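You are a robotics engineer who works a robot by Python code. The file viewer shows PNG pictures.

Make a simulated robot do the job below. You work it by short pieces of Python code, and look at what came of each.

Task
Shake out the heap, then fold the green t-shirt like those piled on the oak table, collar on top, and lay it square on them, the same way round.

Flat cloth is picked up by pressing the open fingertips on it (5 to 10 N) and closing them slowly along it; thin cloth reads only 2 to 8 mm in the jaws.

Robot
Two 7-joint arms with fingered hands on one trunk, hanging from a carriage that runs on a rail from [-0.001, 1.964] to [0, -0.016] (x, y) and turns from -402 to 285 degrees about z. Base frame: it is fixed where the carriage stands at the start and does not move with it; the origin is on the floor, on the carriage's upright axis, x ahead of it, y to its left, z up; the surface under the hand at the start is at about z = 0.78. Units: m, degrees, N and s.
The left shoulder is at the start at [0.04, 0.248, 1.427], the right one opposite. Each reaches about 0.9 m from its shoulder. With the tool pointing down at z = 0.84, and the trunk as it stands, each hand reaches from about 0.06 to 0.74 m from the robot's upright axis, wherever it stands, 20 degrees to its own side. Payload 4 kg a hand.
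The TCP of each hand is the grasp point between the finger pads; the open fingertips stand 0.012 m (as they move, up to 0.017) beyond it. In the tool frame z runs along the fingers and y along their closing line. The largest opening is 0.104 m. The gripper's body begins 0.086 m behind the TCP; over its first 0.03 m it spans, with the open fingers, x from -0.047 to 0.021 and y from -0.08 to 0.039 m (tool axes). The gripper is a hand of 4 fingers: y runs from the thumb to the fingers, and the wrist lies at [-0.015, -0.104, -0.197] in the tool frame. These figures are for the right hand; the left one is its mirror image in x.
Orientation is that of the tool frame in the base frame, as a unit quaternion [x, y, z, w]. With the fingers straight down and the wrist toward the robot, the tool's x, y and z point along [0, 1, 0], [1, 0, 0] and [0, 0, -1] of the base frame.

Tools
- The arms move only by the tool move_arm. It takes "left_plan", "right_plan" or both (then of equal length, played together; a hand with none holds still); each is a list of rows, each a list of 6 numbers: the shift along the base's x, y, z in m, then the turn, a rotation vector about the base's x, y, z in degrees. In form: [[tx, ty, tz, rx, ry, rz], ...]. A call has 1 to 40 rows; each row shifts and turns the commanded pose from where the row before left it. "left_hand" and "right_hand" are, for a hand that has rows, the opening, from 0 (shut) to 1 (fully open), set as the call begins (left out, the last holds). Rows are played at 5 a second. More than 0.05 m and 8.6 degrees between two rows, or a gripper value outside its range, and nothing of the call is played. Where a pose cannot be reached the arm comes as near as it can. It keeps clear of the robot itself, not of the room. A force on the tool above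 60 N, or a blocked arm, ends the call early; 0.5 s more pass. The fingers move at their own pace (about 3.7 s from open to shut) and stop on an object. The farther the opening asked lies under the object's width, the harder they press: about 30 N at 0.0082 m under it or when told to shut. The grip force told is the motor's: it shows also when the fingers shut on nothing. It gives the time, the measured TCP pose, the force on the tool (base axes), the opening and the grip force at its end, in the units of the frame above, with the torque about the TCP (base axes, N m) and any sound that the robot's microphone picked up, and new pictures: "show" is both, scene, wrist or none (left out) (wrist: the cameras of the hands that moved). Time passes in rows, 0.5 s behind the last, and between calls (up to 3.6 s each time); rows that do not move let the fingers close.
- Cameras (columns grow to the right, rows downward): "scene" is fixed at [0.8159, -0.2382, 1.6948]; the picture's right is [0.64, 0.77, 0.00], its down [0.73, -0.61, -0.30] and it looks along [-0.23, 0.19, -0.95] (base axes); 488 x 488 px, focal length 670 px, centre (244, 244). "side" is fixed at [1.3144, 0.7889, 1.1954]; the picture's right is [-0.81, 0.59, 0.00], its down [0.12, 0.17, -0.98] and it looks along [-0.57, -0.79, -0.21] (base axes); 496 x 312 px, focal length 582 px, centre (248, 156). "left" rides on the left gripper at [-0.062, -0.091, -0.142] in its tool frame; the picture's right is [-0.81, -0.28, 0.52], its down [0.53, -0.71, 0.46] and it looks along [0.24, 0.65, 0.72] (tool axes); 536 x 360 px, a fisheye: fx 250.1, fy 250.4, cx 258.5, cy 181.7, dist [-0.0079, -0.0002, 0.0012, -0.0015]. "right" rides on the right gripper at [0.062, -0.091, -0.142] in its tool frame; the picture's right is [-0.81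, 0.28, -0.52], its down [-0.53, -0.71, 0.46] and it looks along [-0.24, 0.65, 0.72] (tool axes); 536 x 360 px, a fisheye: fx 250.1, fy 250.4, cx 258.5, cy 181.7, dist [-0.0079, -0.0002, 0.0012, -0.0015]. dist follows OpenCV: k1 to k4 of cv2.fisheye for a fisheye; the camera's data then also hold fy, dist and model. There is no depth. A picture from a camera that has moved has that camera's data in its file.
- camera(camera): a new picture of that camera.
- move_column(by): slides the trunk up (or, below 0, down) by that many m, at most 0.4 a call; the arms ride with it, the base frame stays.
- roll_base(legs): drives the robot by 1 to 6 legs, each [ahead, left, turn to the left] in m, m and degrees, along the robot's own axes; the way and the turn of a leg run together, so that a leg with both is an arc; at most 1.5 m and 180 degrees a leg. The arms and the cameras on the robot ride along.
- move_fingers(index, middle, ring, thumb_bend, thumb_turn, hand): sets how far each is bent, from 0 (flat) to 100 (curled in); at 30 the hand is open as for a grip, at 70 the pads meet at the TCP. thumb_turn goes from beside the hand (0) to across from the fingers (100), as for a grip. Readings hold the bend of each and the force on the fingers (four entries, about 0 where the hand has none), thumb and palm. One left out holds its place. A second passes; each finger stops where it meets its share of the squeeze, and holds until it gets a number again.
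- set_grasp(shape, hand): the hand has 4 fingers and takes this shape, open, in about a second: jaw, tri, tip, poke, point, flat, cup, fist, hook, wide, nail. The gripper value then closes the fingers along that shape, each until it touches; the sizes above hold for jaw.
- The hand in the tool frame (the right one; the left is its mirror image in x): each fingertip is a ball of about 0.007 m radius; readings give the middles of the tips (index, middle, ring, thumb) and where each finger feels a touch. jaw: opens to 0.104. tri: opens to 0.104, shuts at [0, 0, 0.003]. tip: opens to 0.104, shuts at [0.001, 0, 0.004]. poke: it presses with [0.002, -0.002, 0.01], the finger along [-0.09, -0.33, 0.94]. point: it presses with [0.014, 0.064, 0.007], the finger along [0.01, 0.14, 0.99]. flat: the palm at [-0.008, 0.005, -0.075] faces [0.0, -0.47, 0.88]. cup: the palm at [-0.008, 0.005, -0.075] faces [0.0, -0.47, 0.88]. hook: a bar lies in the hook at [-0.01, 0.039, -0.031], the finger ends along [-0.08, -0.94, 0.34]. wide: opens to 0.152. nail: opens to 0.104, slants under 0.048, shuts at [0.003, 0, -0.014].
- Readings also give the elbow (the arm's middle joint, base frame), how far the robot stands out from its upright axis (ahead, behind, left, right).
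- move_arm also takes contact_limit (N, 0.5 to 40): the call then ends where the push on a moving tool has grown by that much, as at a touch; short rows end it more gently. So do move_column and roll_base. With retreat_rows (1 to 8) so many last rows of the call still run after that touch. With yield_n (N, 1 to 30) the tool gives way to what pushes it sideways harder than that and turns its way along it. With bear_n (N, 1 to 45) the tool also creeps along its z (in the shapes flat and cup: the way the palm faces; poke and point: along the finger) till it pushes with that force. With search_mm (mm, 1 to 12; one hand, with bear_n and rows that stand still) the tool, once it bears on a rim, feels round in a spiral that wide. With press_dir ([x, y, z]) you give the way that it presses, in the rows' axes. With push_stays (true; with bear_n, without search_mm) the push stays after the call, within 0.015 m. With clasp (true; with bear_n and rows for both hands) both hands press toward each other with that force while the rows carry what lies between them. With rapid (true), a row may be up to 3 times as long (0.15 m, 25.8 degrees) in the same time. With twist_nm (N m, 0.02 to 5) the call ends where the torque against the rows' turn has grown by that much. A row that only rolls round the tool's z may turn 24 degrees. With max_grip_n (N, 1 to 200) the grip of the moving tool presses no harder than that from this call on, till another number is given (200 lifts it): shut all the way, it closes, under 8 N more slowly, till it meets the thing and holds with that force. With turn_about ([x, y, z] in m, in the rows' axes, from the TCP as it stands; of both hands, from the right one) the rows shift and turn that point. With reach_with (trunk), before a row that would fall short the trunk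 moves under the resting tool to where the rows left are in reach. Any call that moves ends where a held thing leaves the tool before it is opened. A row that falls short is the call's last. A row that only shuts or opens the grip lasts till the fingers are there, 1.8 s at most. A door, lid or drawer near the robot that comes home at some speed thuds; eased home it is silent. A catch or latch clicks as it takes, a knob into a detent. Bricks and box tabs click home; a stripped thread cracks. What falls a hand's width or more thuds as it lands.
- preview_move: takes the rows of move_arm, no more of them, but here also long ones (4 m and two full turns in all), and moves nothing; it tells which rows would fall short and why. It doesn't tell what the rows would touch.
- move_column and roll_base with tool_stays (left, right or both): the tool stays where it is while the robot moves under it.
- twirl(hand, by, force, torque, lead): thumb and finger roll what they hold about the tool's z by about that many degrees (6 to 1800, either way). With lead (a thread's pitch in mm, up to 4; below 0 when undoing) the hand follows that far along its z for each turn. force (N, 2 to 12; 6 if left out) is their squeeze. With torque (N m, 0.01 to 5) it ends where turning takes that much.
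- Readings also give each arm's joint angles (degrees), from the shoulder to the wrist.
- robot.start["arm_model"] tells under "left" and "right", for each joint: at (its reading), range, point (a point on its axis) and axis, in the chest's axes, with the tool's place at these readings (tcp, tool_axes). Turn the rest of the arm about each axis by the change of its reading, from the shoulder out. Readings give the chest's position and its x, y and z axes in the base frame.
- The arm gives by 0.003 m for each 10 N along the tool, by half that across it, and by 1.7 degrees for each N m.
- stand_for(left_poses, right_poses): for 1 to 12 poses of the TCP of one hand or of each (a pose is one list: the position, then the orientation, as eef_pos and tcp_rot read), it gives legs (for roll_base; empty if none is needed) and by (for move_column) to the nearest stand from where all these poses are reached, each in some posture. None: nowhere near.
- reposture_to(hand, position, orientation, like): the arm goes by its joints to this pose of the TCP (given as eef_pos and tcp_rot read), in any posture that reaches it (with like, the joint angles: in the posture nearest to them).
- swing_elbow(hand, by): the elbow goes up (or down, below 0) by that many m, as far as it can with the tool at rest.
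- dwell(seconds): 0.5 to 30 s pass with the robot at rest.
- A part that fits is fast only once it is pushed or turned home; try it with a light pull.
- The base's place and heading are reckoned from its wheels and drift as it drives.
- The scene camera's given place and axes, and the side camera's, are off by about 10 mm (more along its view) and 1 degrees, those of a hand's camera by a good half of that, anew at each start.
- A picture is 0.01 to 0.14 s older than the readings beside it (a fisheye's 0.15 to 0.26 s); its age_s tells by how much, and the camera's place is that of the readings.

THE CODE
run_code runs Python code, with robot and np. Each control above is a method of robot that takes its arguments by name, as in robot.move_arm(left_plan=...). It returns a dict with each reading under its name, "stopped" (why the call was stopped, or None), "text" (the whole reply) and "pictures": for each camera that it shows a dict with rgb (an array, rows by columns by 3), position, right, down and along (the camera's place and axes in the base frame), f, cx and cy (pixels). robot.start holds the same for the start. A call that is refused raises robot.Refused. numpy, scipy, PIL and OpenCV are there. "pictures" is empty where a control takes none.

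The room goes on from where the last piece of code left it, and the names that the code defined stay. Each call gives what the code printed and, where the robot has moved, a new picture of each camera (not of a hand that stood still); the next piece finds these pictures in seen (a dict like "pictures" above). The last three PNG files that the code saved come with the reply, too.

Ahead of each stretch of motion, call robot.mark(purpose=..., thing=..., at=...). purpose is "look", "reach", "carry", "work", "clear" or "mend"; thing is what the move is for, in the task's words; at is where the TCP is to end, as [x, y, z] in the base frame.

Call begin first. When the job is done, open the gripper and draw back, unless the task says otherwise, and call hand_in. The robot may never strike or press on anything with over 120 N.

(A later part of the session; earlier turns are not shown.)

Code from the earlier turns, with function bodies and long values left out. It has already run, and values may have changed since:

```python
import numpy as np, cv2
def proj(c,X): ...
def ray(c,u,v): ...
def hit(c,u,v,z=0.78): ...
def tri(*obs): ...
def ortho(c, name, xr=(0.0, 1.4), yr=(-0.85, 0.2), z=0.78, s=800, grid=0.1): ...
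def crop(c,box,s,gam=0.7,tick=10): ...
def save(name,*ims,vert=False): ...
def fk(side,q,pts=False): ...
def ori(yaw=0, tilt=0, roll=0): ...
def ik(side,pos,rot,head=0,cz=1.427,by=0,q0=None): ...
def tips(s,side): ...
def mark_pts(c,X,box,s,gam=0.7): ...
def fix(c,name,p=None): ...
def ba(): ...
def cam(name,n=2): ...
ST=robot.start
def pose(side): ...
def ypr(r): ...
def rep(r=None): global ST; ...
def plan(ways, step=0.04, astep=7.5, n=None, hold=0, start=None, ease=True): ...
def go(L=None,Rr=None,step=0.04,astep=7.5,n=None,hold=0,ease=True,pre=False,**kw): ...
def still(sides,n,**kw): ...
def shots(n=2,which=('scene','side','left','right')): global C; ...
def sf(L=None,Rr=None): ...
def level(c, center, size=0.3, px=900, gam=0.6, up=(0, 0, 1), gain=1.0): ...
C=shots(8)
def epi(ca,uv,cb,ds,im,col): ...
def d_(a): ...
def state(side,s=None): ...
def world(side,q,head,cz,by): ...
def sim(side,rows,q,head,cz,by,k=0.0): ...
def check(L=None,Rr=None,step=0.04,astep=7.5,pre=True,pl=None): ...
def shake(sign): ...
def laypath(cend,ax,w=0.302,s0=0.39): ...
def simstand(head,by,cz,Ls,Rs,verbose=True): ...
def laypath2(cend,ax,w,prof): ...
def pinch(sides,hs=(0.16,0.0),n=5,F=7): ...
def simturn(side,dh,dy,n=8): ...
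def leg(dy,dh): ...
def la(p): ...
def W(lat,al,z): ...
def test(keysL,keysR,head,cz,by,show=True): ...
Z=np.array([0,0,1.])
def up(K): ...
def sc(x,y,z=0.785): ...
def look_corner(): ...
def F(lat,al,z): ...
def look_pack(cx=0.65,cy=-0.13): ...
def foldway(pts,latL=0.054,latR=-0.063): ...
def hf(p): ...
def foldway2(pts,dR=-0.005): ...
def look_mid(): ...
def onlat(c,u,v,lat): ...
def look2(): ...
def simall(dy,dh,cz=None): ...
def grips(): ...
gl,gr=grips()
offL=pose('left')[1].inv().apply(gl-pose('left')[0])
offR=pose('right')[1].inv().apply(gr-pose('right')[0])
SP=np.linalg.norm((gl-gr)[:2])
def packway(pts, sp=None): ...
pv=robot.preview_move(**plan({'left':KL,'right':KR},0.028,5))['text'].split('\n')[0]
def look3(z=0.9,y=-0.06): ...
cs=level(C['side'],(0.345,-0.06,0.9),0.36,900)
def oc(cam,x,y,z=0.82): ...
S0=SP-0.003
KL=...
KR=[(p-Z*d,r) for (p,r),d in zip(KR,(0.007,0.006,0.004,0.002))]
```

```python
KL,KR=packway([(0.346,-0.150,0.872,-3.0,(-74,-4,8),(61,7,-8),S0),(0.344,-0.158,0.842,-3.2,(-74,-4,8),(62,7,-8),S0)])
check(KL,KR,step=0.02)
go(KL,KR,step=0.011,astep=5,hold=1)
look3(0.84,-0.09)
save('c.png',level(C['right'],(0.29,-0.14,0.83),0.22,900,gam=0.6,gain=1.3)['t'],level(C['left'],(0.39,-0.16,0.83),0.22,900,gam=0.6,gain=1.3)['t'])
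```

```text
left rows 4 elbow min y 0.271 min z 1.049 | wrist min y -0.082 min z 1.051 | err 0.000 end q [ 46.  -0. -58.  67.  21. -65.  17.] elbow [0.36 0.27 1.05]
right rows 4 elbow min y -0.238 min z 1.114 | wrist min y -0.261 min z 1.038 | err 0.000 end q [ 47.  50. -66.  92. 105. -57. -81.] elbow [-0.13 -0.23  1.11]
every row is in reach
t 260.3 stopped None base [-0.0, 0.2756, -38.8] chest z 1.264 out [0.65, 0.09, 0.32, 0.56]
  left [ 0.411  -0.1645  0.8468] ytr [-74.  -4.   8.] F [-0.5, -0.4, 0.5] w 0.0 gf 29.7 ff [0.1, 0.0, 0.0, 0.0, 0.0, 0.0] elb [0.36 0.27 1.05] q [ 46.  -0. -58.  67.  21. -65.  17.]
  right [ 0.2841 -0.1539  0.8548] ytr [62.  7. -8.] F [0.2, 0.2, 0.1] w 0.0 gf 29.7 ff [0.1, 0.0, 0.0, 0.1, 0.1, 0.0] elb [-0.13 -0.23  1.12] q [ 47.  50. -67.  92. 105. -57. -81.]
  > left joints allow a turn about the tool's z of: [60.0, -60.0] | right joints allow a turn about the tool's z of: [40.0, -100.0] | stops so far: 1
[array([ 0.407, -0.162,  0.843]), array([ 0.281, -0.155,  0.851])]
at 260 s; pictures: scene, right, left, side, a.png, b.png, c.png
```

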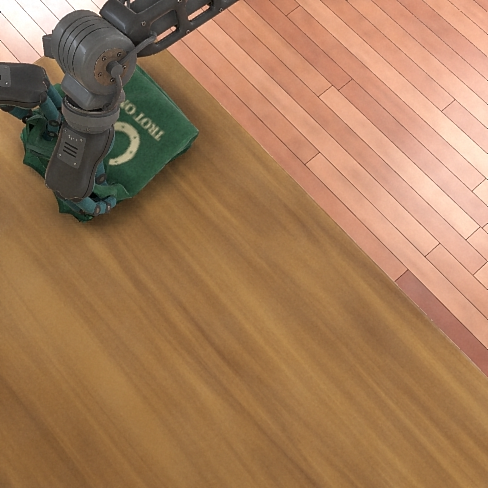

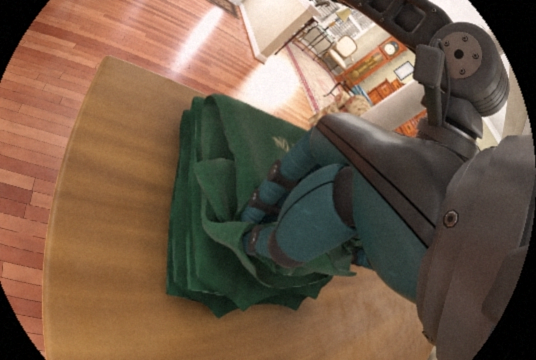

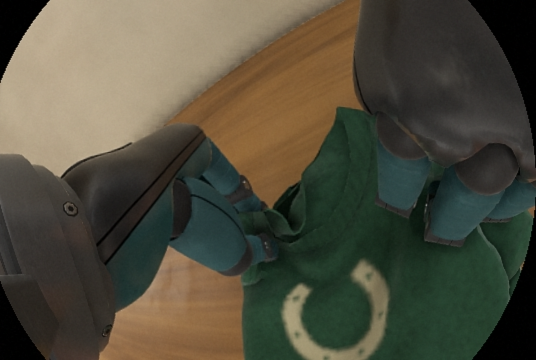

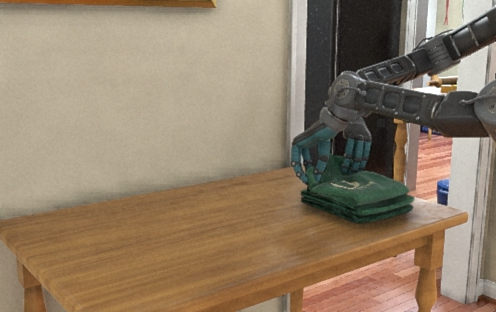

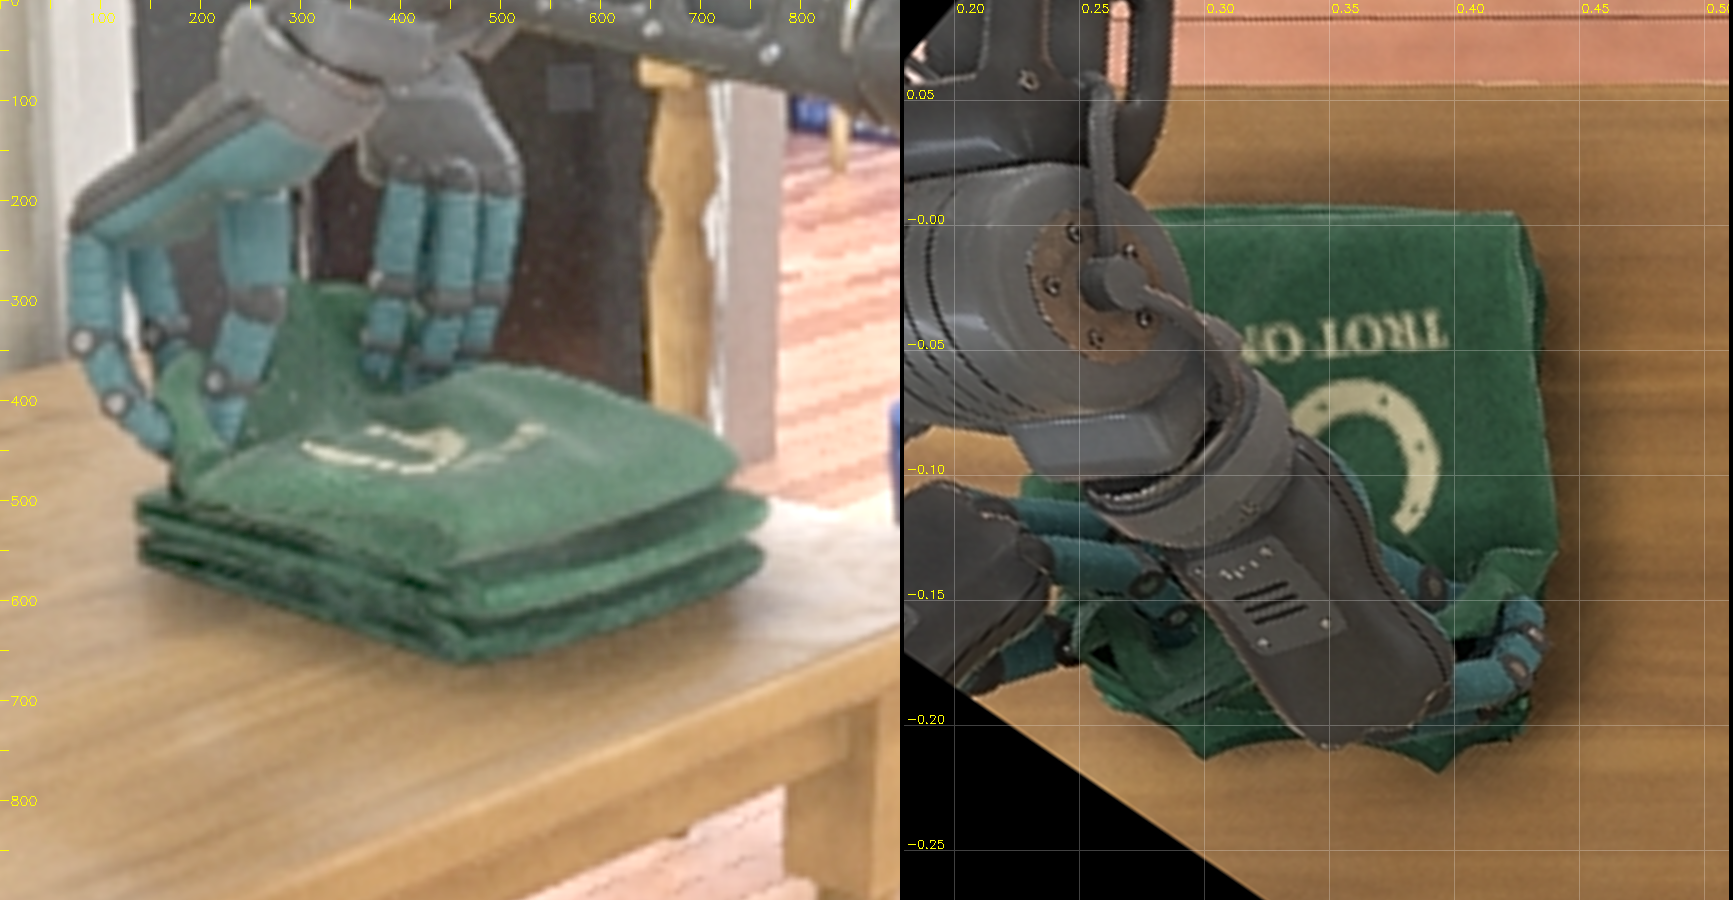

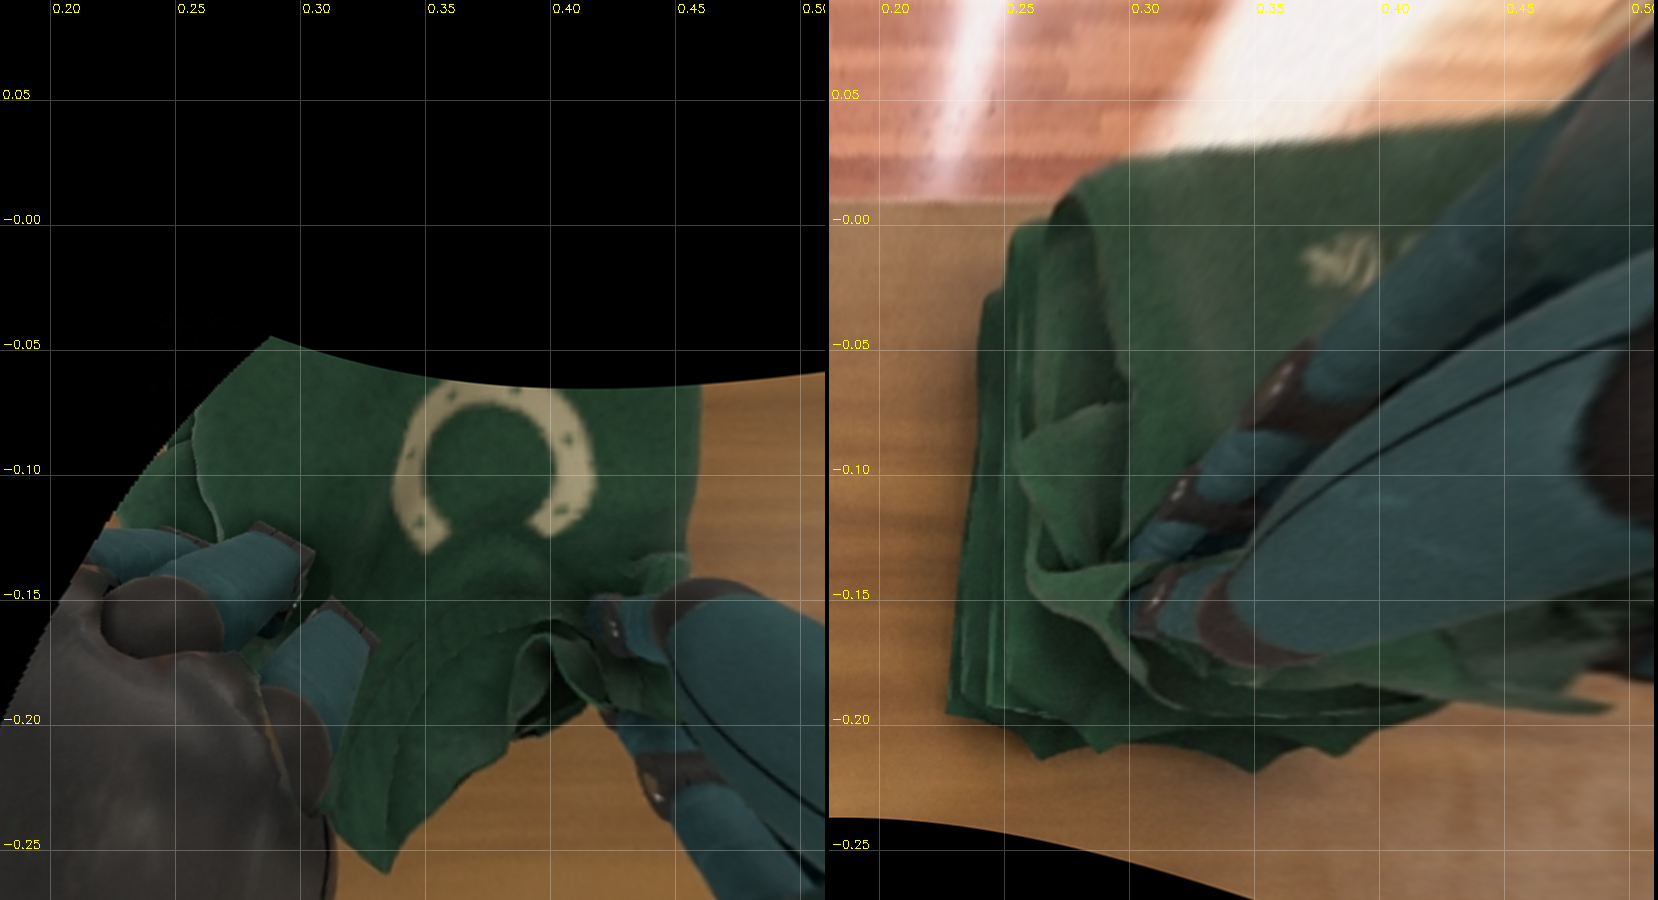

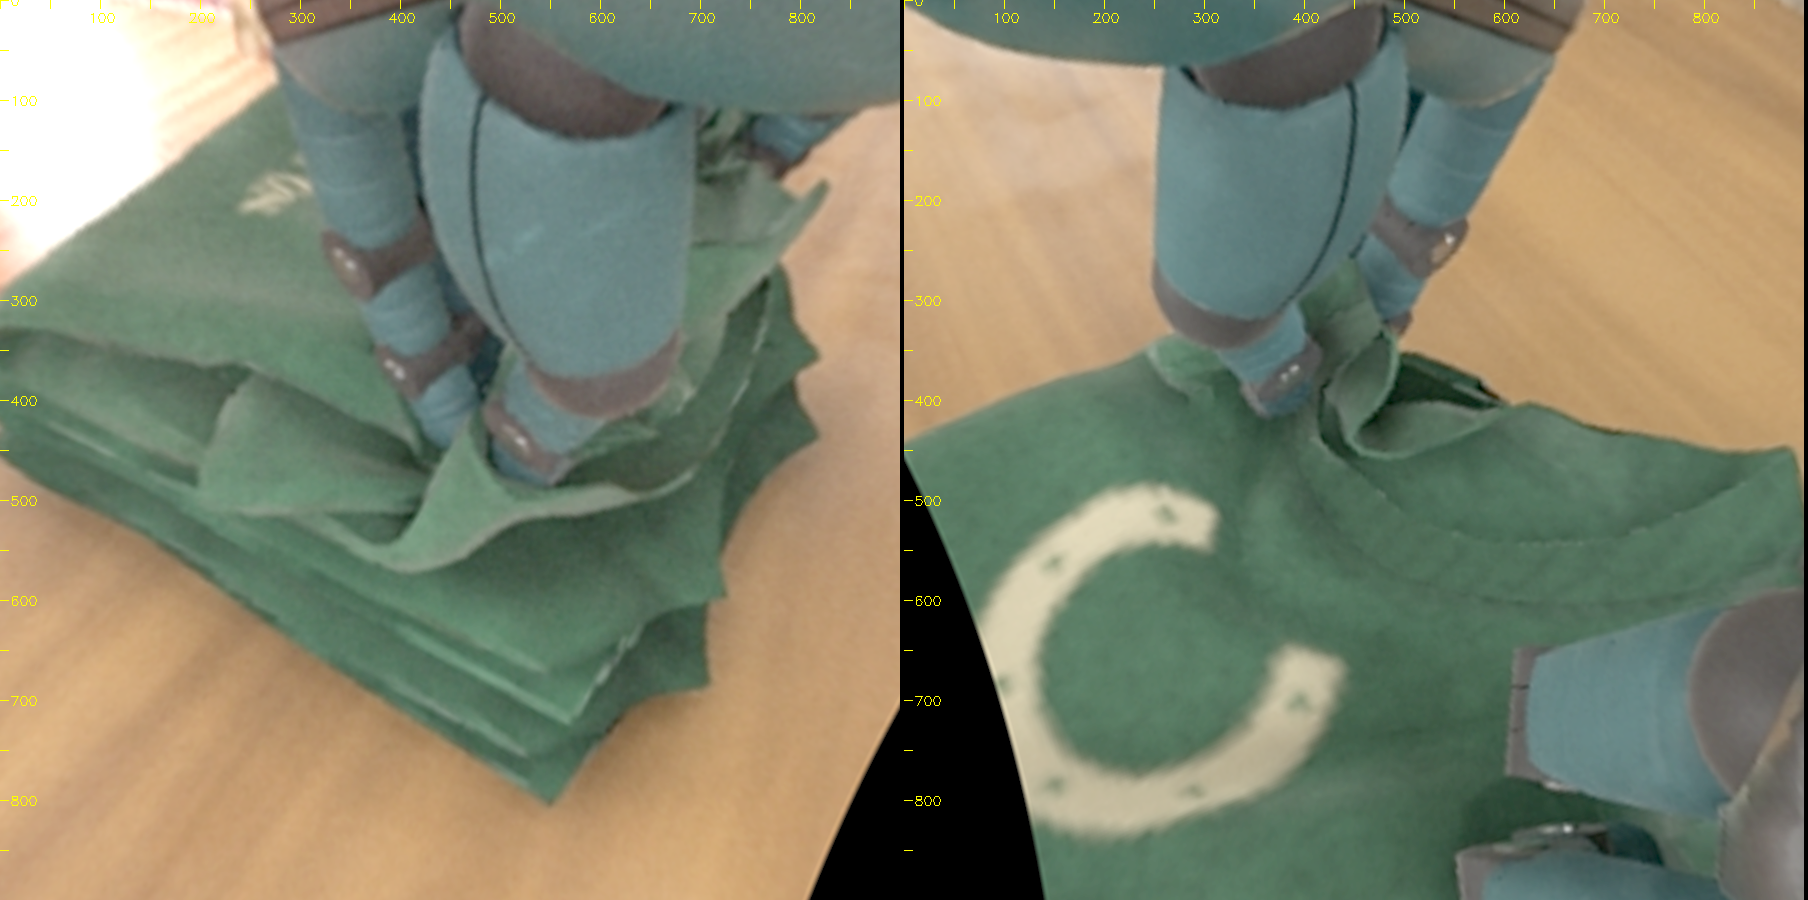

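```python
pL,rL=pose('left'); pR,rR=pose('right')
robot.mark(purpose='clear',thing='green t-shirt (folded, on the pile)',at=(pL+[0.004,-0.022,-0.011]).tolist())
go([(pL+[-0.003,0,-0.011],None)],[(pR+[0.002,0,-0.011],None)],n=2,ease=False)
pL,rL=pose('left'); pR,rR=pose('right')
pl=plan({'left':[(pL+[0.004,-0.021,0.001],ori(-74,-3,8))],'right':[(pR+[-0.008,-0.021,0.002],ori(62,9,-8))]},n=9,hold=2,ease=False)
rep(robot.move_arm(**pl,left_hand=0.5,right_hand=0.5))
look3(0.84,-0.09)
save('c.png',level(C['right'],(0.29,-0.15,0.83),0.22,900,gam=0.6,gain=1.3)['t'],level(C['left'],(0.39,-0.17,0.83),0.22,900,gam=0.6,gain=1.3)['t'])
print(tips(ST,'left').round(3),tips(ST,'right').round(3))
```

```text
t 261.2 stopped None base [-0.0, 0.2757, -38.8] chest z 1.264 out [0.65, 0.09, 0.32, 0.55]
  left [ 0.4085 -0.1659  0.8377] ytr [-74.  -4.   8.] F [0.5, 0.0, 5.1] w 0.0 gf 29.4 ff [0.0, 0.0, 0.1, 0.0, 0.1, 0.0] elb [0.36 0.27 1.05] q [ 46.  -0. -59.  66.  21. -64.  18.]
  right [ 0.2862 -0.1548  0.8458] ytr [62.  7. -8.] F [-1.5, -0.7, 4.3] w 0.0 gf 30.4 ff [0.0, 0.0, 0.0, 0.0, 0.0, 0.0] elb [-0.13 -0.23  1.11] q [ 46.  49. -67.  90. 105. -57. -82.]
  > left joints allow a turn about the tool's z of: [60.0, -60.0] | right joints allow a turn about the tool's z of: [40.0, -100.0] | stops so far: 1
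t 263.9 stopped None base [-0.0, 0.2757, -38.8] chest z 1.2648 out [0.68, 0.09, 0.31, 0.56]
  left [ 0.4116 -0.1847  0.8365] ytr [-74.  -3.   8.] F [-0.5, 1.5, 2.7] w 0.0518 gf 0.1 ff [0.1, 0.1, 0.0, 0.0, 0.0, 0.0] elb [0.36 0.25 1.07] q [ 50.  -2. -65.  60.  25. -59.  20.]
  right [ 0.2778 -0.1739  0.8461] ytr [62.  9. -8.] F [0.4, 0.0, -0.4] w 0.0521 gf 0.0 ff [0.0, 0.0, 0.1, 0.0, 0.0, 0.0] elb [-0.13 -0.23  1.11] q [ 45.  50. -65.  87. 109. -59. -88.]
  > left joints allow a turn about the tool's z of: [50.0, -60.0] | right joints allow a turn about the tool's z of: [40.0, -120.0] | stops so far: 1
[array([ 0.409, -0.185,  0.833]), array([ 0.276, -0.172,  0.842])]
[[ 0.416 -0.217  0.83 ]
 [ 0.432 -0.213  0.832]
 [ 0.447 -0.208  0.838]
 [ 0.402 -0.152  0.835]] [[ 0.289 -0.142  0.847]
 [ 0.303 -0.15   0.849]
 [ 0.318 -0.158  0.855]
 [ 0.263 -0.203  0.838]]
at 264 s; pictures: scene, right, left, side, a.png, b.png, c.png
```

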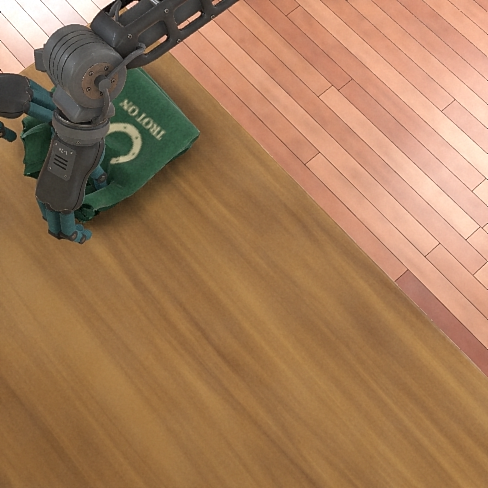

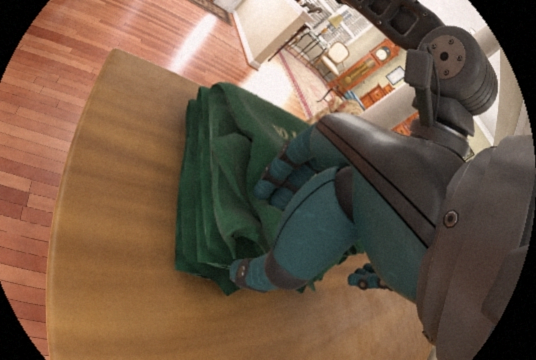

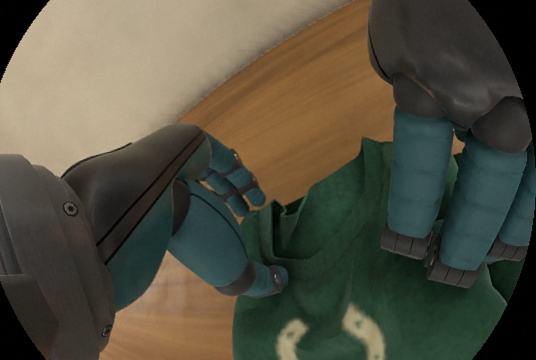

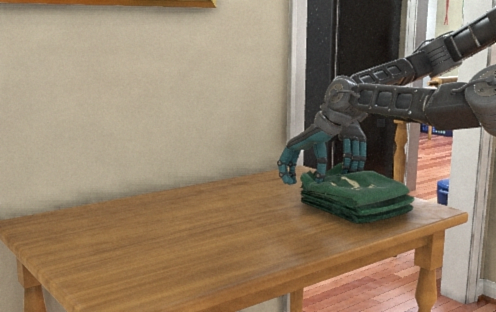

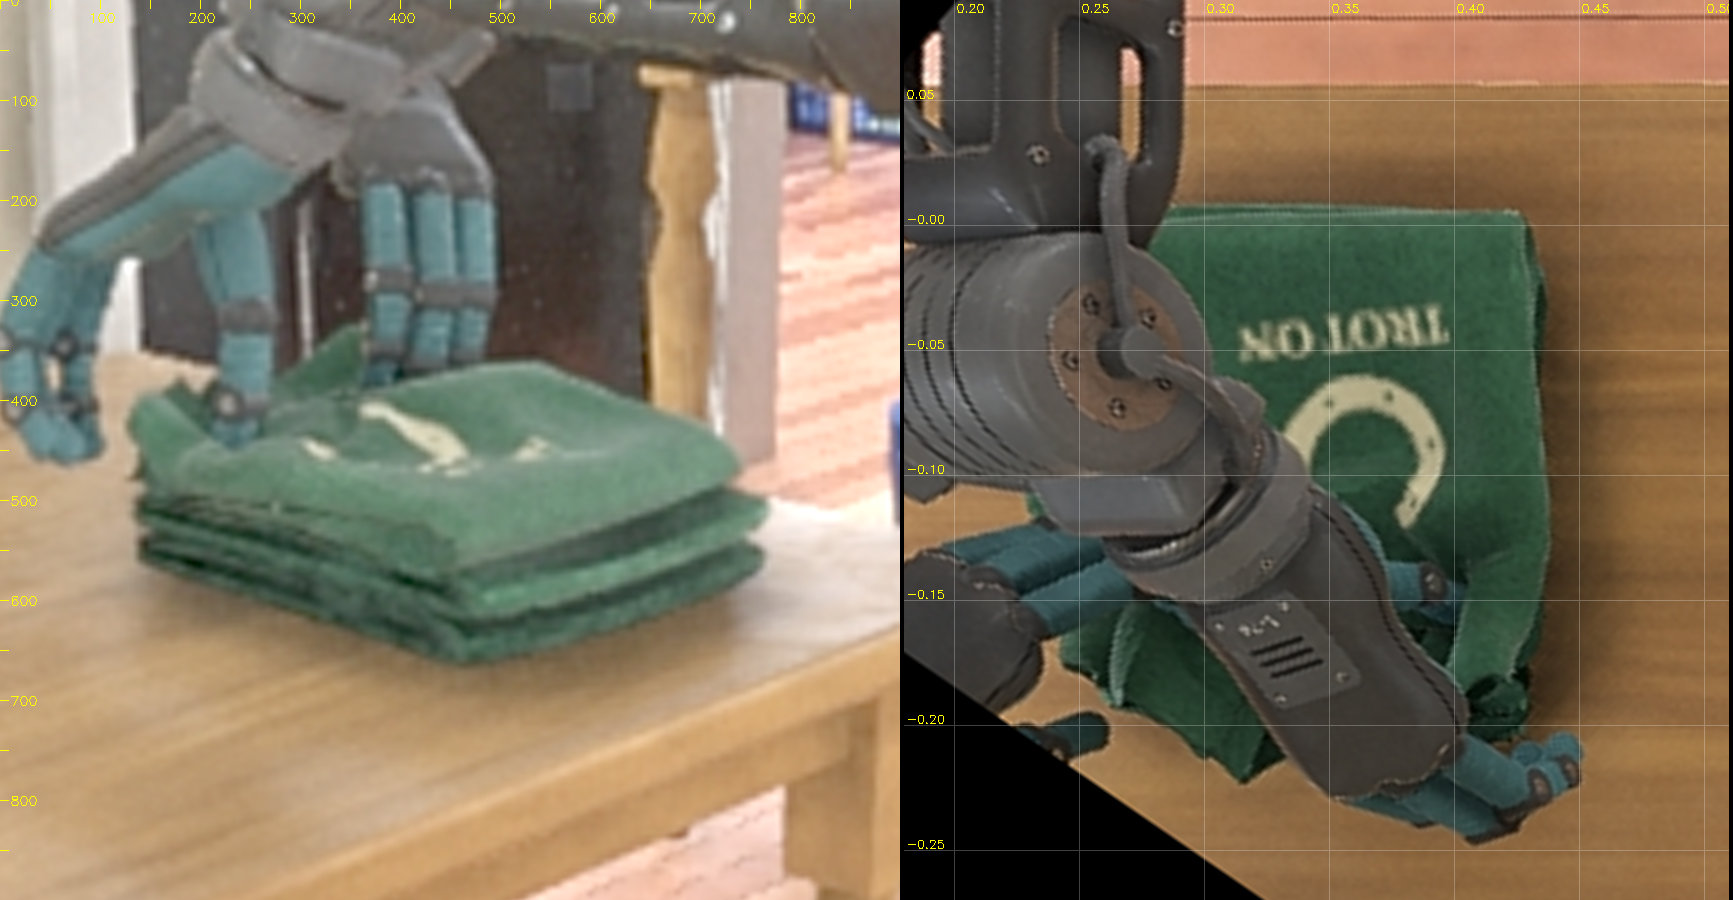

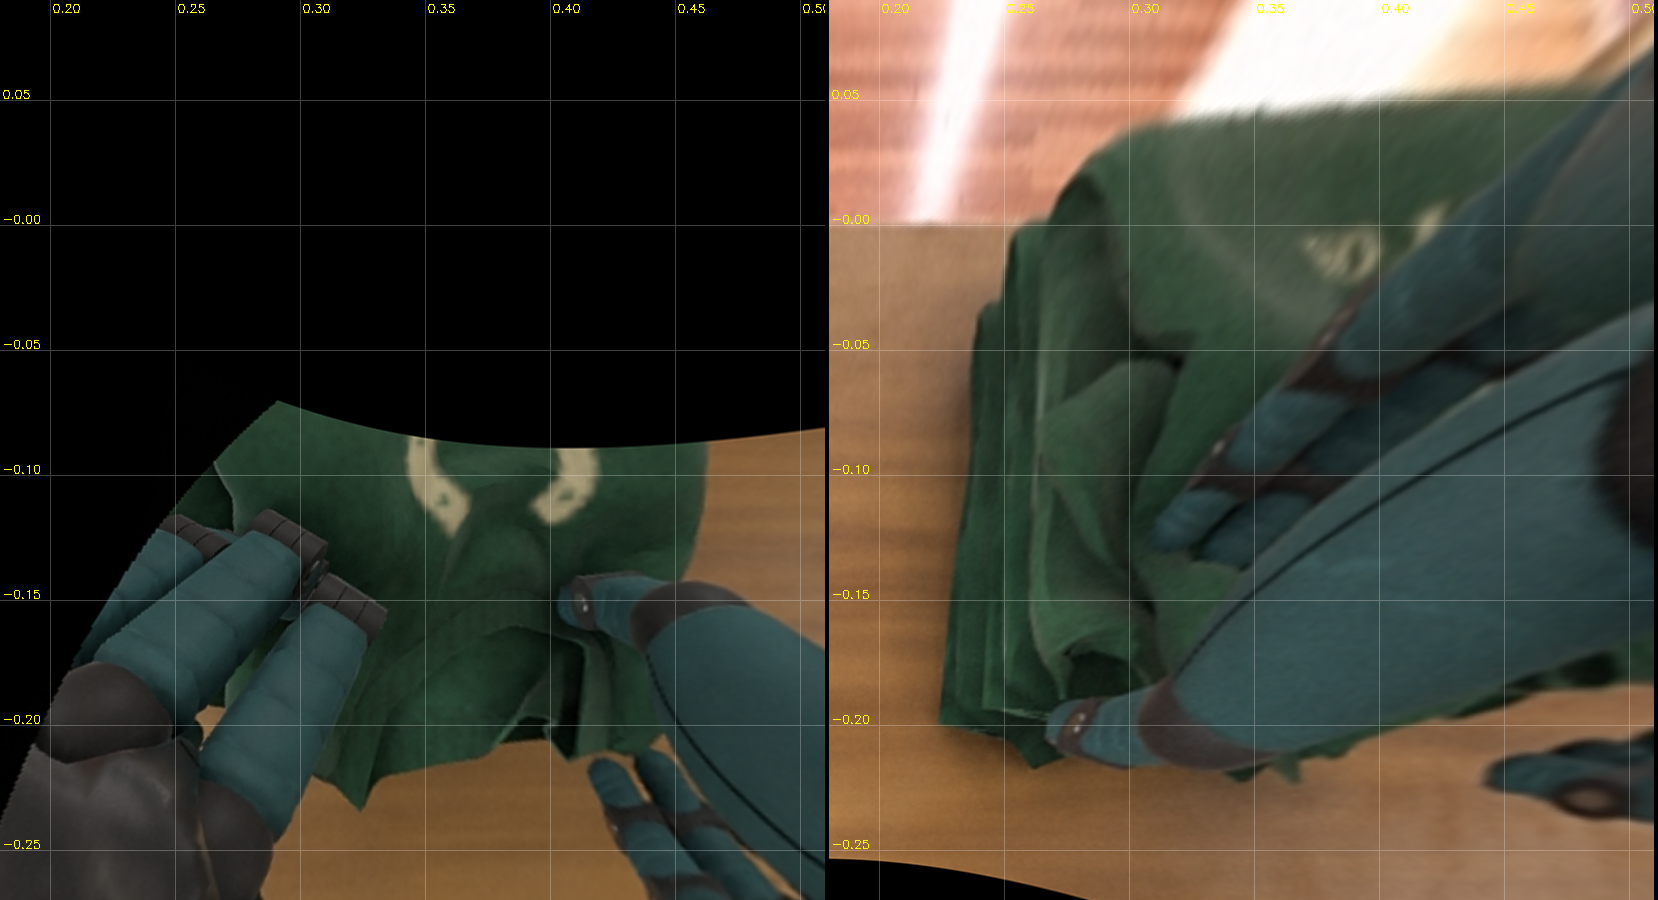

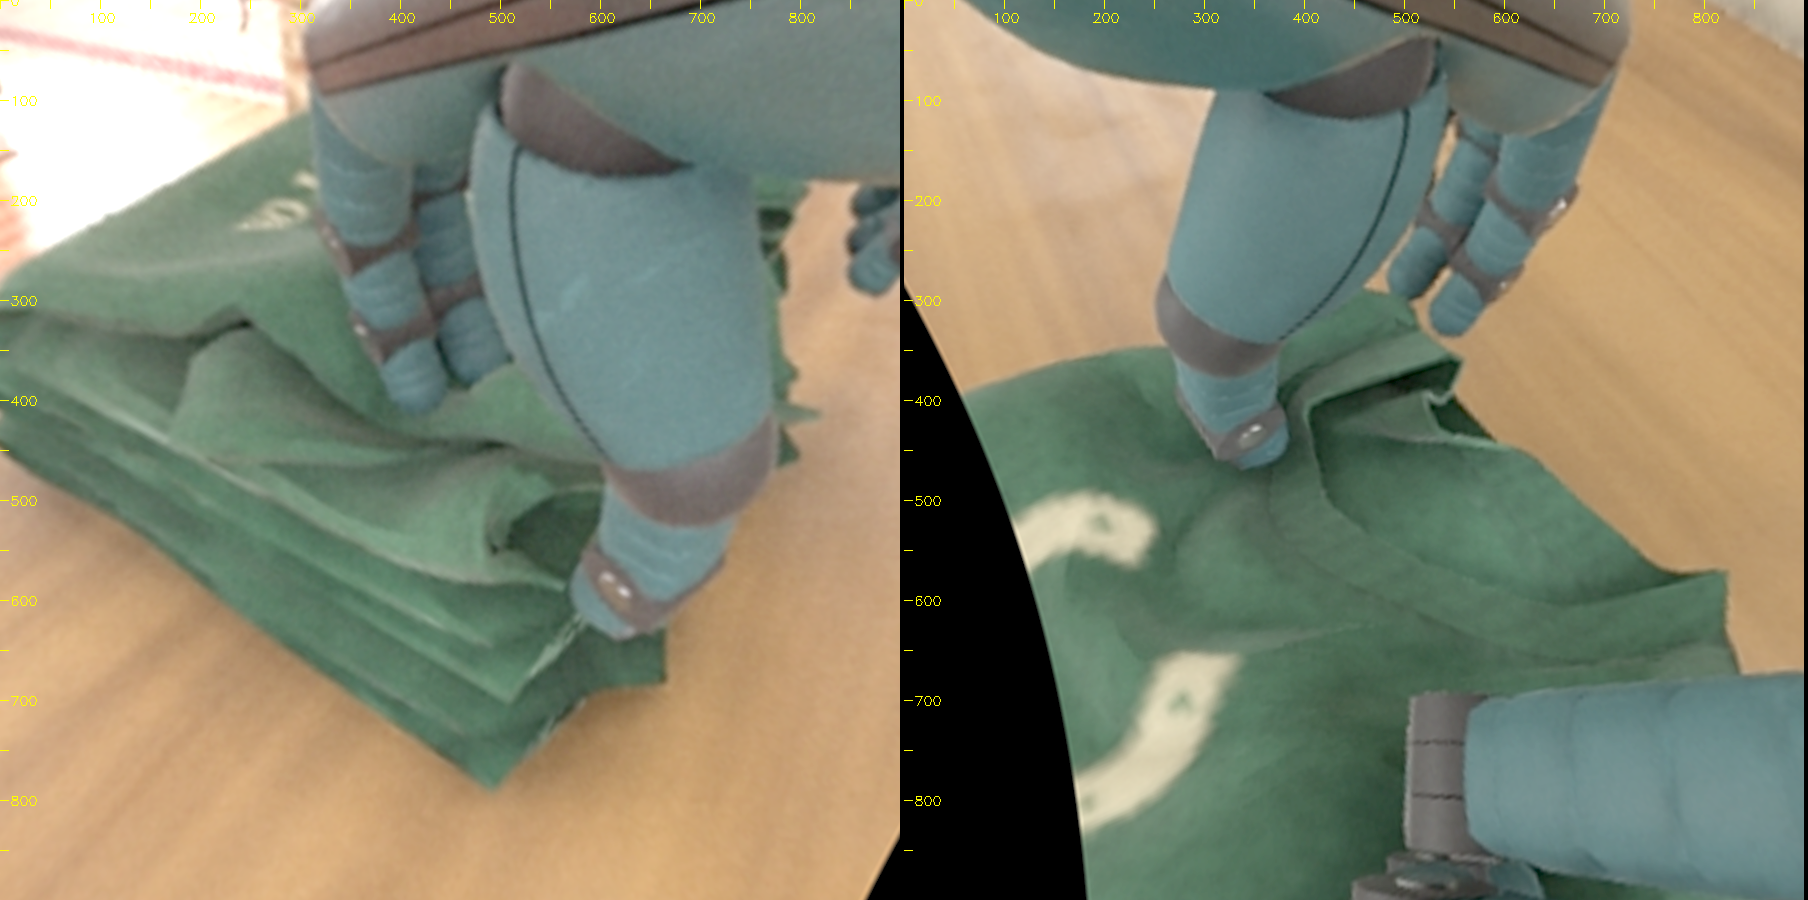

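```python
pL,rL=pose('left'); pR,rR=pose('right')
KL=[(pL+[0.0,-0.004,0.009],None),(pL+[0.008,-0.042,0.008],ori(-70,0,8)),(pL+[0.015,-0.05,0.04],ori(-68,0,6))]
KR=[(pR+[0.0,-0.004,0.004],None),(pR+[-0.014,-0.045,0.001],ori(60,9,-8)),(pR+[-0.02,-0.052,0.04],ori(57,9,-6))]
check(KL,KR,step=0.015)
robot.mark(purpose='clear',thing='green t-shirt (folded, on the pile)',at=[0.47,-0.16,0.96])
go(KL,KR,step=0.012,astep=4)
KL=[((0.45,-0.20,0.94),ori(-64,0,3)),((0.50,-0.14,0.98),ori(-60,0,0))]
KR=[((0.25,-0.22,0.94),ori(50,6,-3)),((0.24,-0.20,0.99),ori(42,3,0))]
check(KL,KR,step=0.03)
go(KL,KR,step=0.03,astep=5)
def look4():
    shots(4)
    save('a.png',level(C['side'],(0.345,-0.1,0.82),0.32,900,gam=0.65,gain=1.2)['t'],ortho(C['scene'],None,(0.18,0.51),(-0.27,0.09),z=0.835,s=2500,grid=0.05))
    save('b.png',level(C['left'],(0.345,-0.11,0.83),0.32,900,gam=0.6,gain=1.3,up=(0,1,0.3))['t'],level(C['right'],(0.345,-0.11,0.83),0.32,900,gam=0.6,gain=1.3,up=(0,1,0.3))['t'])
look4()
```

```text
left rows 8 elbow min y 0.208 min z 1.071 | wrist min y -0.141 min z 1.043 | err 0.000 end q [ 57. -10. -62.  47.  24. -56.  24.] elbow [0.35 0.21 1.1 ]
right rows 8 elbow min y -0.240 min z 1.112 | wrist min y -0.336 min z 1.026 | err 0.000 end q [ 48.  55. -62.  86. 113. -63. -85.] elbow [-0.15 -0.24  1.13]
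every row is in reach
t 266.6 stopped None base [-0.0, 0.2756, -38.8] chest z 1.2642 out [0.73, 0.09, 0.31, 0.57]
  left [ 0.4269 -0.2352  0.8756] ytr [-68.  -0.   6.] F [-0.1, -0.4, 0.0] w 0.0518 gf 0.0 ff [0.1, 0.0, 0.0, 0.0, 0.1, 0.1] elb [0.37 0.21 1.14] q [ 66.  -8. -81.  46.  40. -52.  32.]
  right [ 0.2582 -0.2272  0.8859] ytr [57.  9. -6.] F [0.0, 0.1, -0.1] w 0.0521 gf 0.1 ff [0.0, 0.2, 0.0, 0.0, 0.0, 0.1] elb [-0.15 -0.24  1.13] q [ 48.  55. -62.  86. 113. -64. -86.]
  > left joints allow a turn about the tool's z of: [40.0, -40.0] | right joints allow a turn about the tool's z of: [50.0, -120.0] | stops so far: 1
left rows 7 elbow min y 0.212 min z 1.140 | wrist min y -0.136 min z 1.088 | err 0.000 end q [ 69.  17. -74.  78.  46. -65.  39.] elbow [0.46 0.31 1.16]
right rows 7 elbow min y -0.253 min z 1.138 | wrist min y -0.335 min z 1.076 | err 0.000 end q [ 56.  64. -62. 106. 105. -63. -50.] elbow [-0.19 -0.25  1.18]
every row is in reach
t 268.7 stopped None base [-0.0, 0.2756, -38.8] chest z 1.264 out [0.72, 0.09, 0.4, 0.61]
  left [ 0.4998 -0.1393  0.9798] ytr [-60.   0.  -0.] F [-0.6, 0.1, 0.0] w 0.0518 gf 0.0 ff [0.1, 0.1, 0.0, 0.0, 0.0, 0.0] elb [0.47 0.31 1.17] q [ 71.  18. -77.  78.  48. -63.  41.]
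  right [ 0.239  -0.1997  0.9901] ytr [42.  3.  0.] F [-0.2, -0.1, -0.1] w 0.0521 gf 0.0 ff [0.0, 0.0, 0.1, 0.0, 0.1, 0.1] elb [-0.19 -0.25  1.19] q [ 57.  64. -63. 106. 105. -62. -50.]
  > left joints allow a turn about the tool's z of: [80.0, -90.0] | right joints allow a turn about the tool's z of: [190.0, -140.0] | stops so far: 1
at 269 s; pictures: scene, right, left, side, a.png, b.png
```

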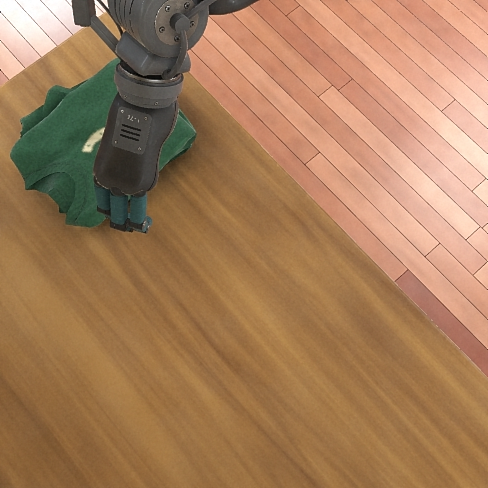

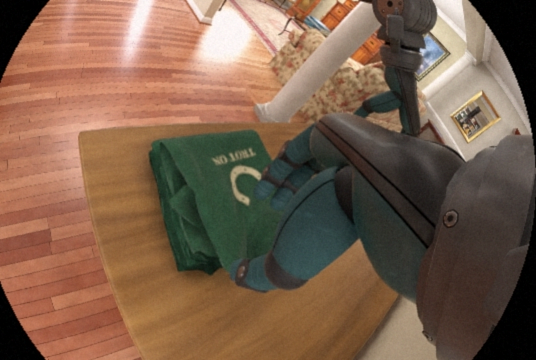

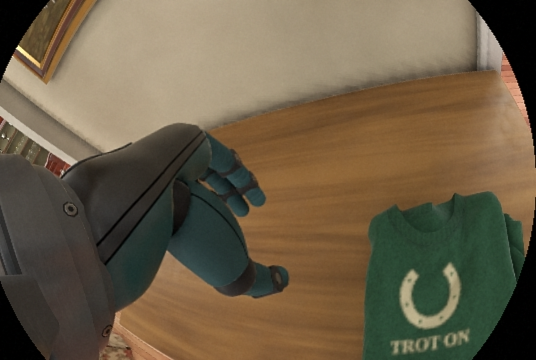

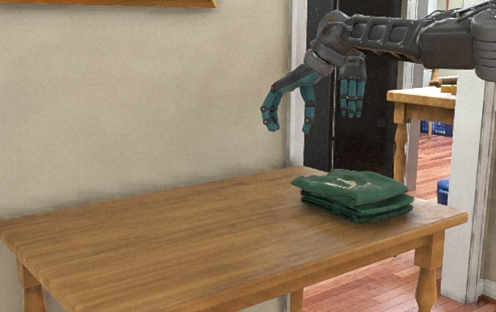

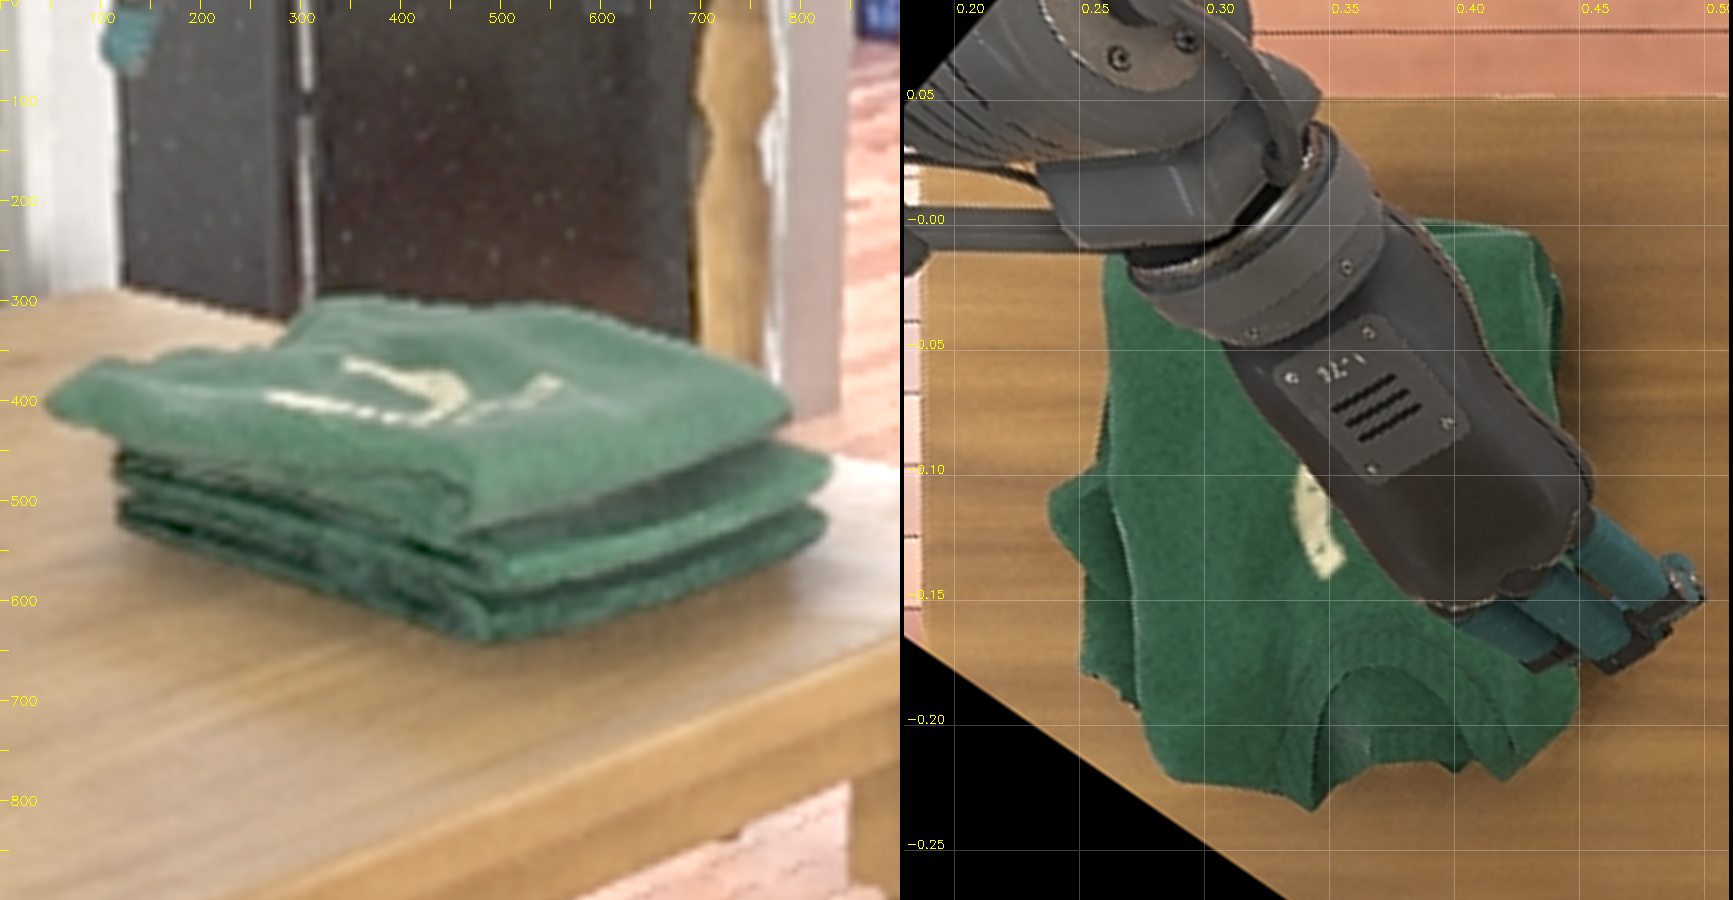

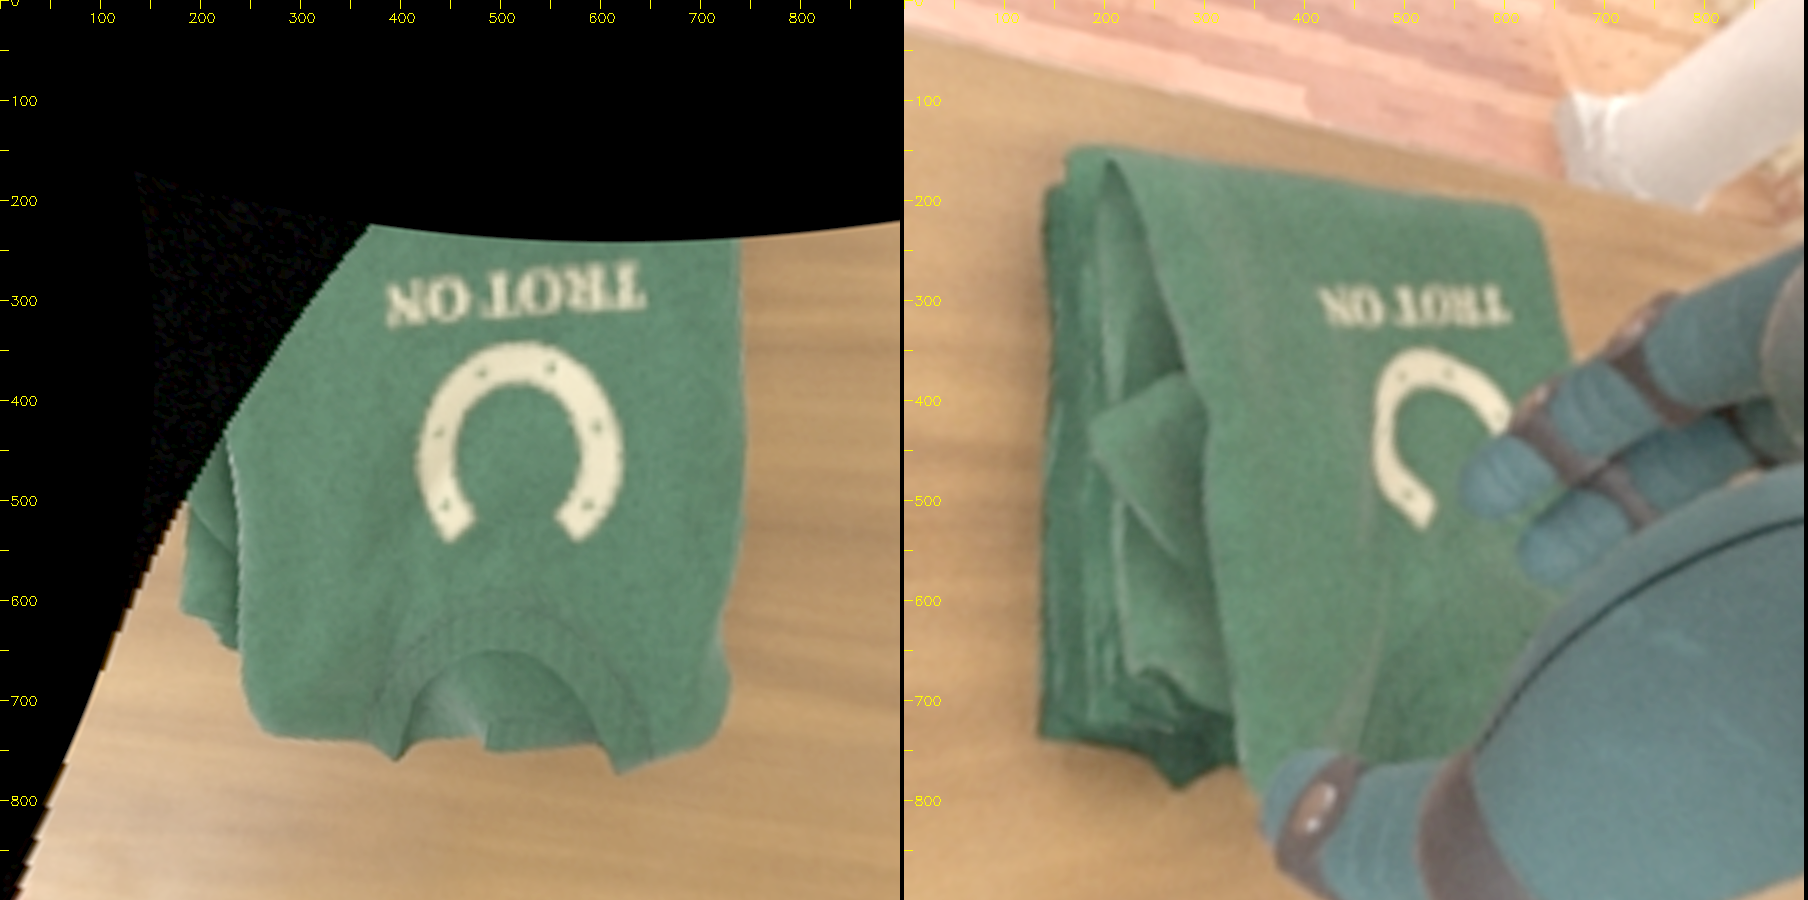

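```python
cs=level(C['side'],(0.345,-0.1,0.82),0.32,900); cl=level(C['left'],(0.345,-0.11,0.83),0.32,900,up=(0,1,0.3)); cr=level(C['right'],(0.345,-0.11,0.83),0.32,900,up=(0,1,0.3))
def T(nm,*a):
    p,e=tri(*a); print(nm,p.round(3),[x.round(1).tolist() for x in e])
z0=0.835
T('near collar tip',(cl,397,760),oc('scene',0.3425,-0.2345,z0))
T('far collar tip',(cl,617,773),oc('scene',0.421,-0.222,z0))
T('near shoulder',(cl,265,732),oc('scene',0.285,-0.221,z0))
T('far shoulder',(cl,728,705),oc('scene',0.449,-0.195,z0))
T('low near corner',(cl,181,608),oc('scene',0.2505,-0.177,z0),(cr,228,680))
T('sleeve tip',(cr,187,440),oc('scene',0.238,-0.115,z0))
T('horseshoe end',(cl,450,542),(cr,520,528),oc('scene',0.348,-0.141,z0))
T('far fold corner',(cs,470,500),oc('scene',0.431,-0.005,z0),(cr,635,215))
T('near fold corner',(cs,790,405),(cr,205,158))
save('a.png',ortho(C['left'],None,(0.18,0.51),(-0.27,0.09),z=0.85,s=2500,grid=0.05),ortho(C['right'],None,(0.18,0.51),(-0.27,0.09),z=0.845,s=2500,grid=0.05))
```

```text
near collar tip [ 0.327 -0.235  0.808] [[1.0, -0.7], [-0.4, -0.1]]
far collar tip [ 0.412 -0.223  0.818] [[2.6, -2.6], [-1.0, -0.1]]
near shoulder [ 0.281 -0.221  0.83 ] [[2.0, -0.9], [-0.5, -0.3]]
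far shoulder [ 0.446 -0.193  0.825] [[-3.1, 4.1], [1.3, -0.1]]
low near corner [ 0.249 -0.179  0.835] [[6.2, 7.6], [-1.6, 0.1], [-6.4, -15.7]]
sleeve tip [ 0.243 -0.115  0.843] [[0.6, 3.4], [0.4, -0.6]]
horseshoe end [ 0.353 -0.142  0.848] [[8.1, 7.6], [-5.7, -5.1], [-0.6, -1.1]]
far fold corner [ 0.441 -0.007  0.846] [[-10.2, -17.9], [2.5, 2.0], [-16.4, -2.2]]
near fold corner [ 0.262 -0.012  0.836] [[1.4, -0.3], [0.9, 1.3]]
at 269 s; pictures: a.png
```

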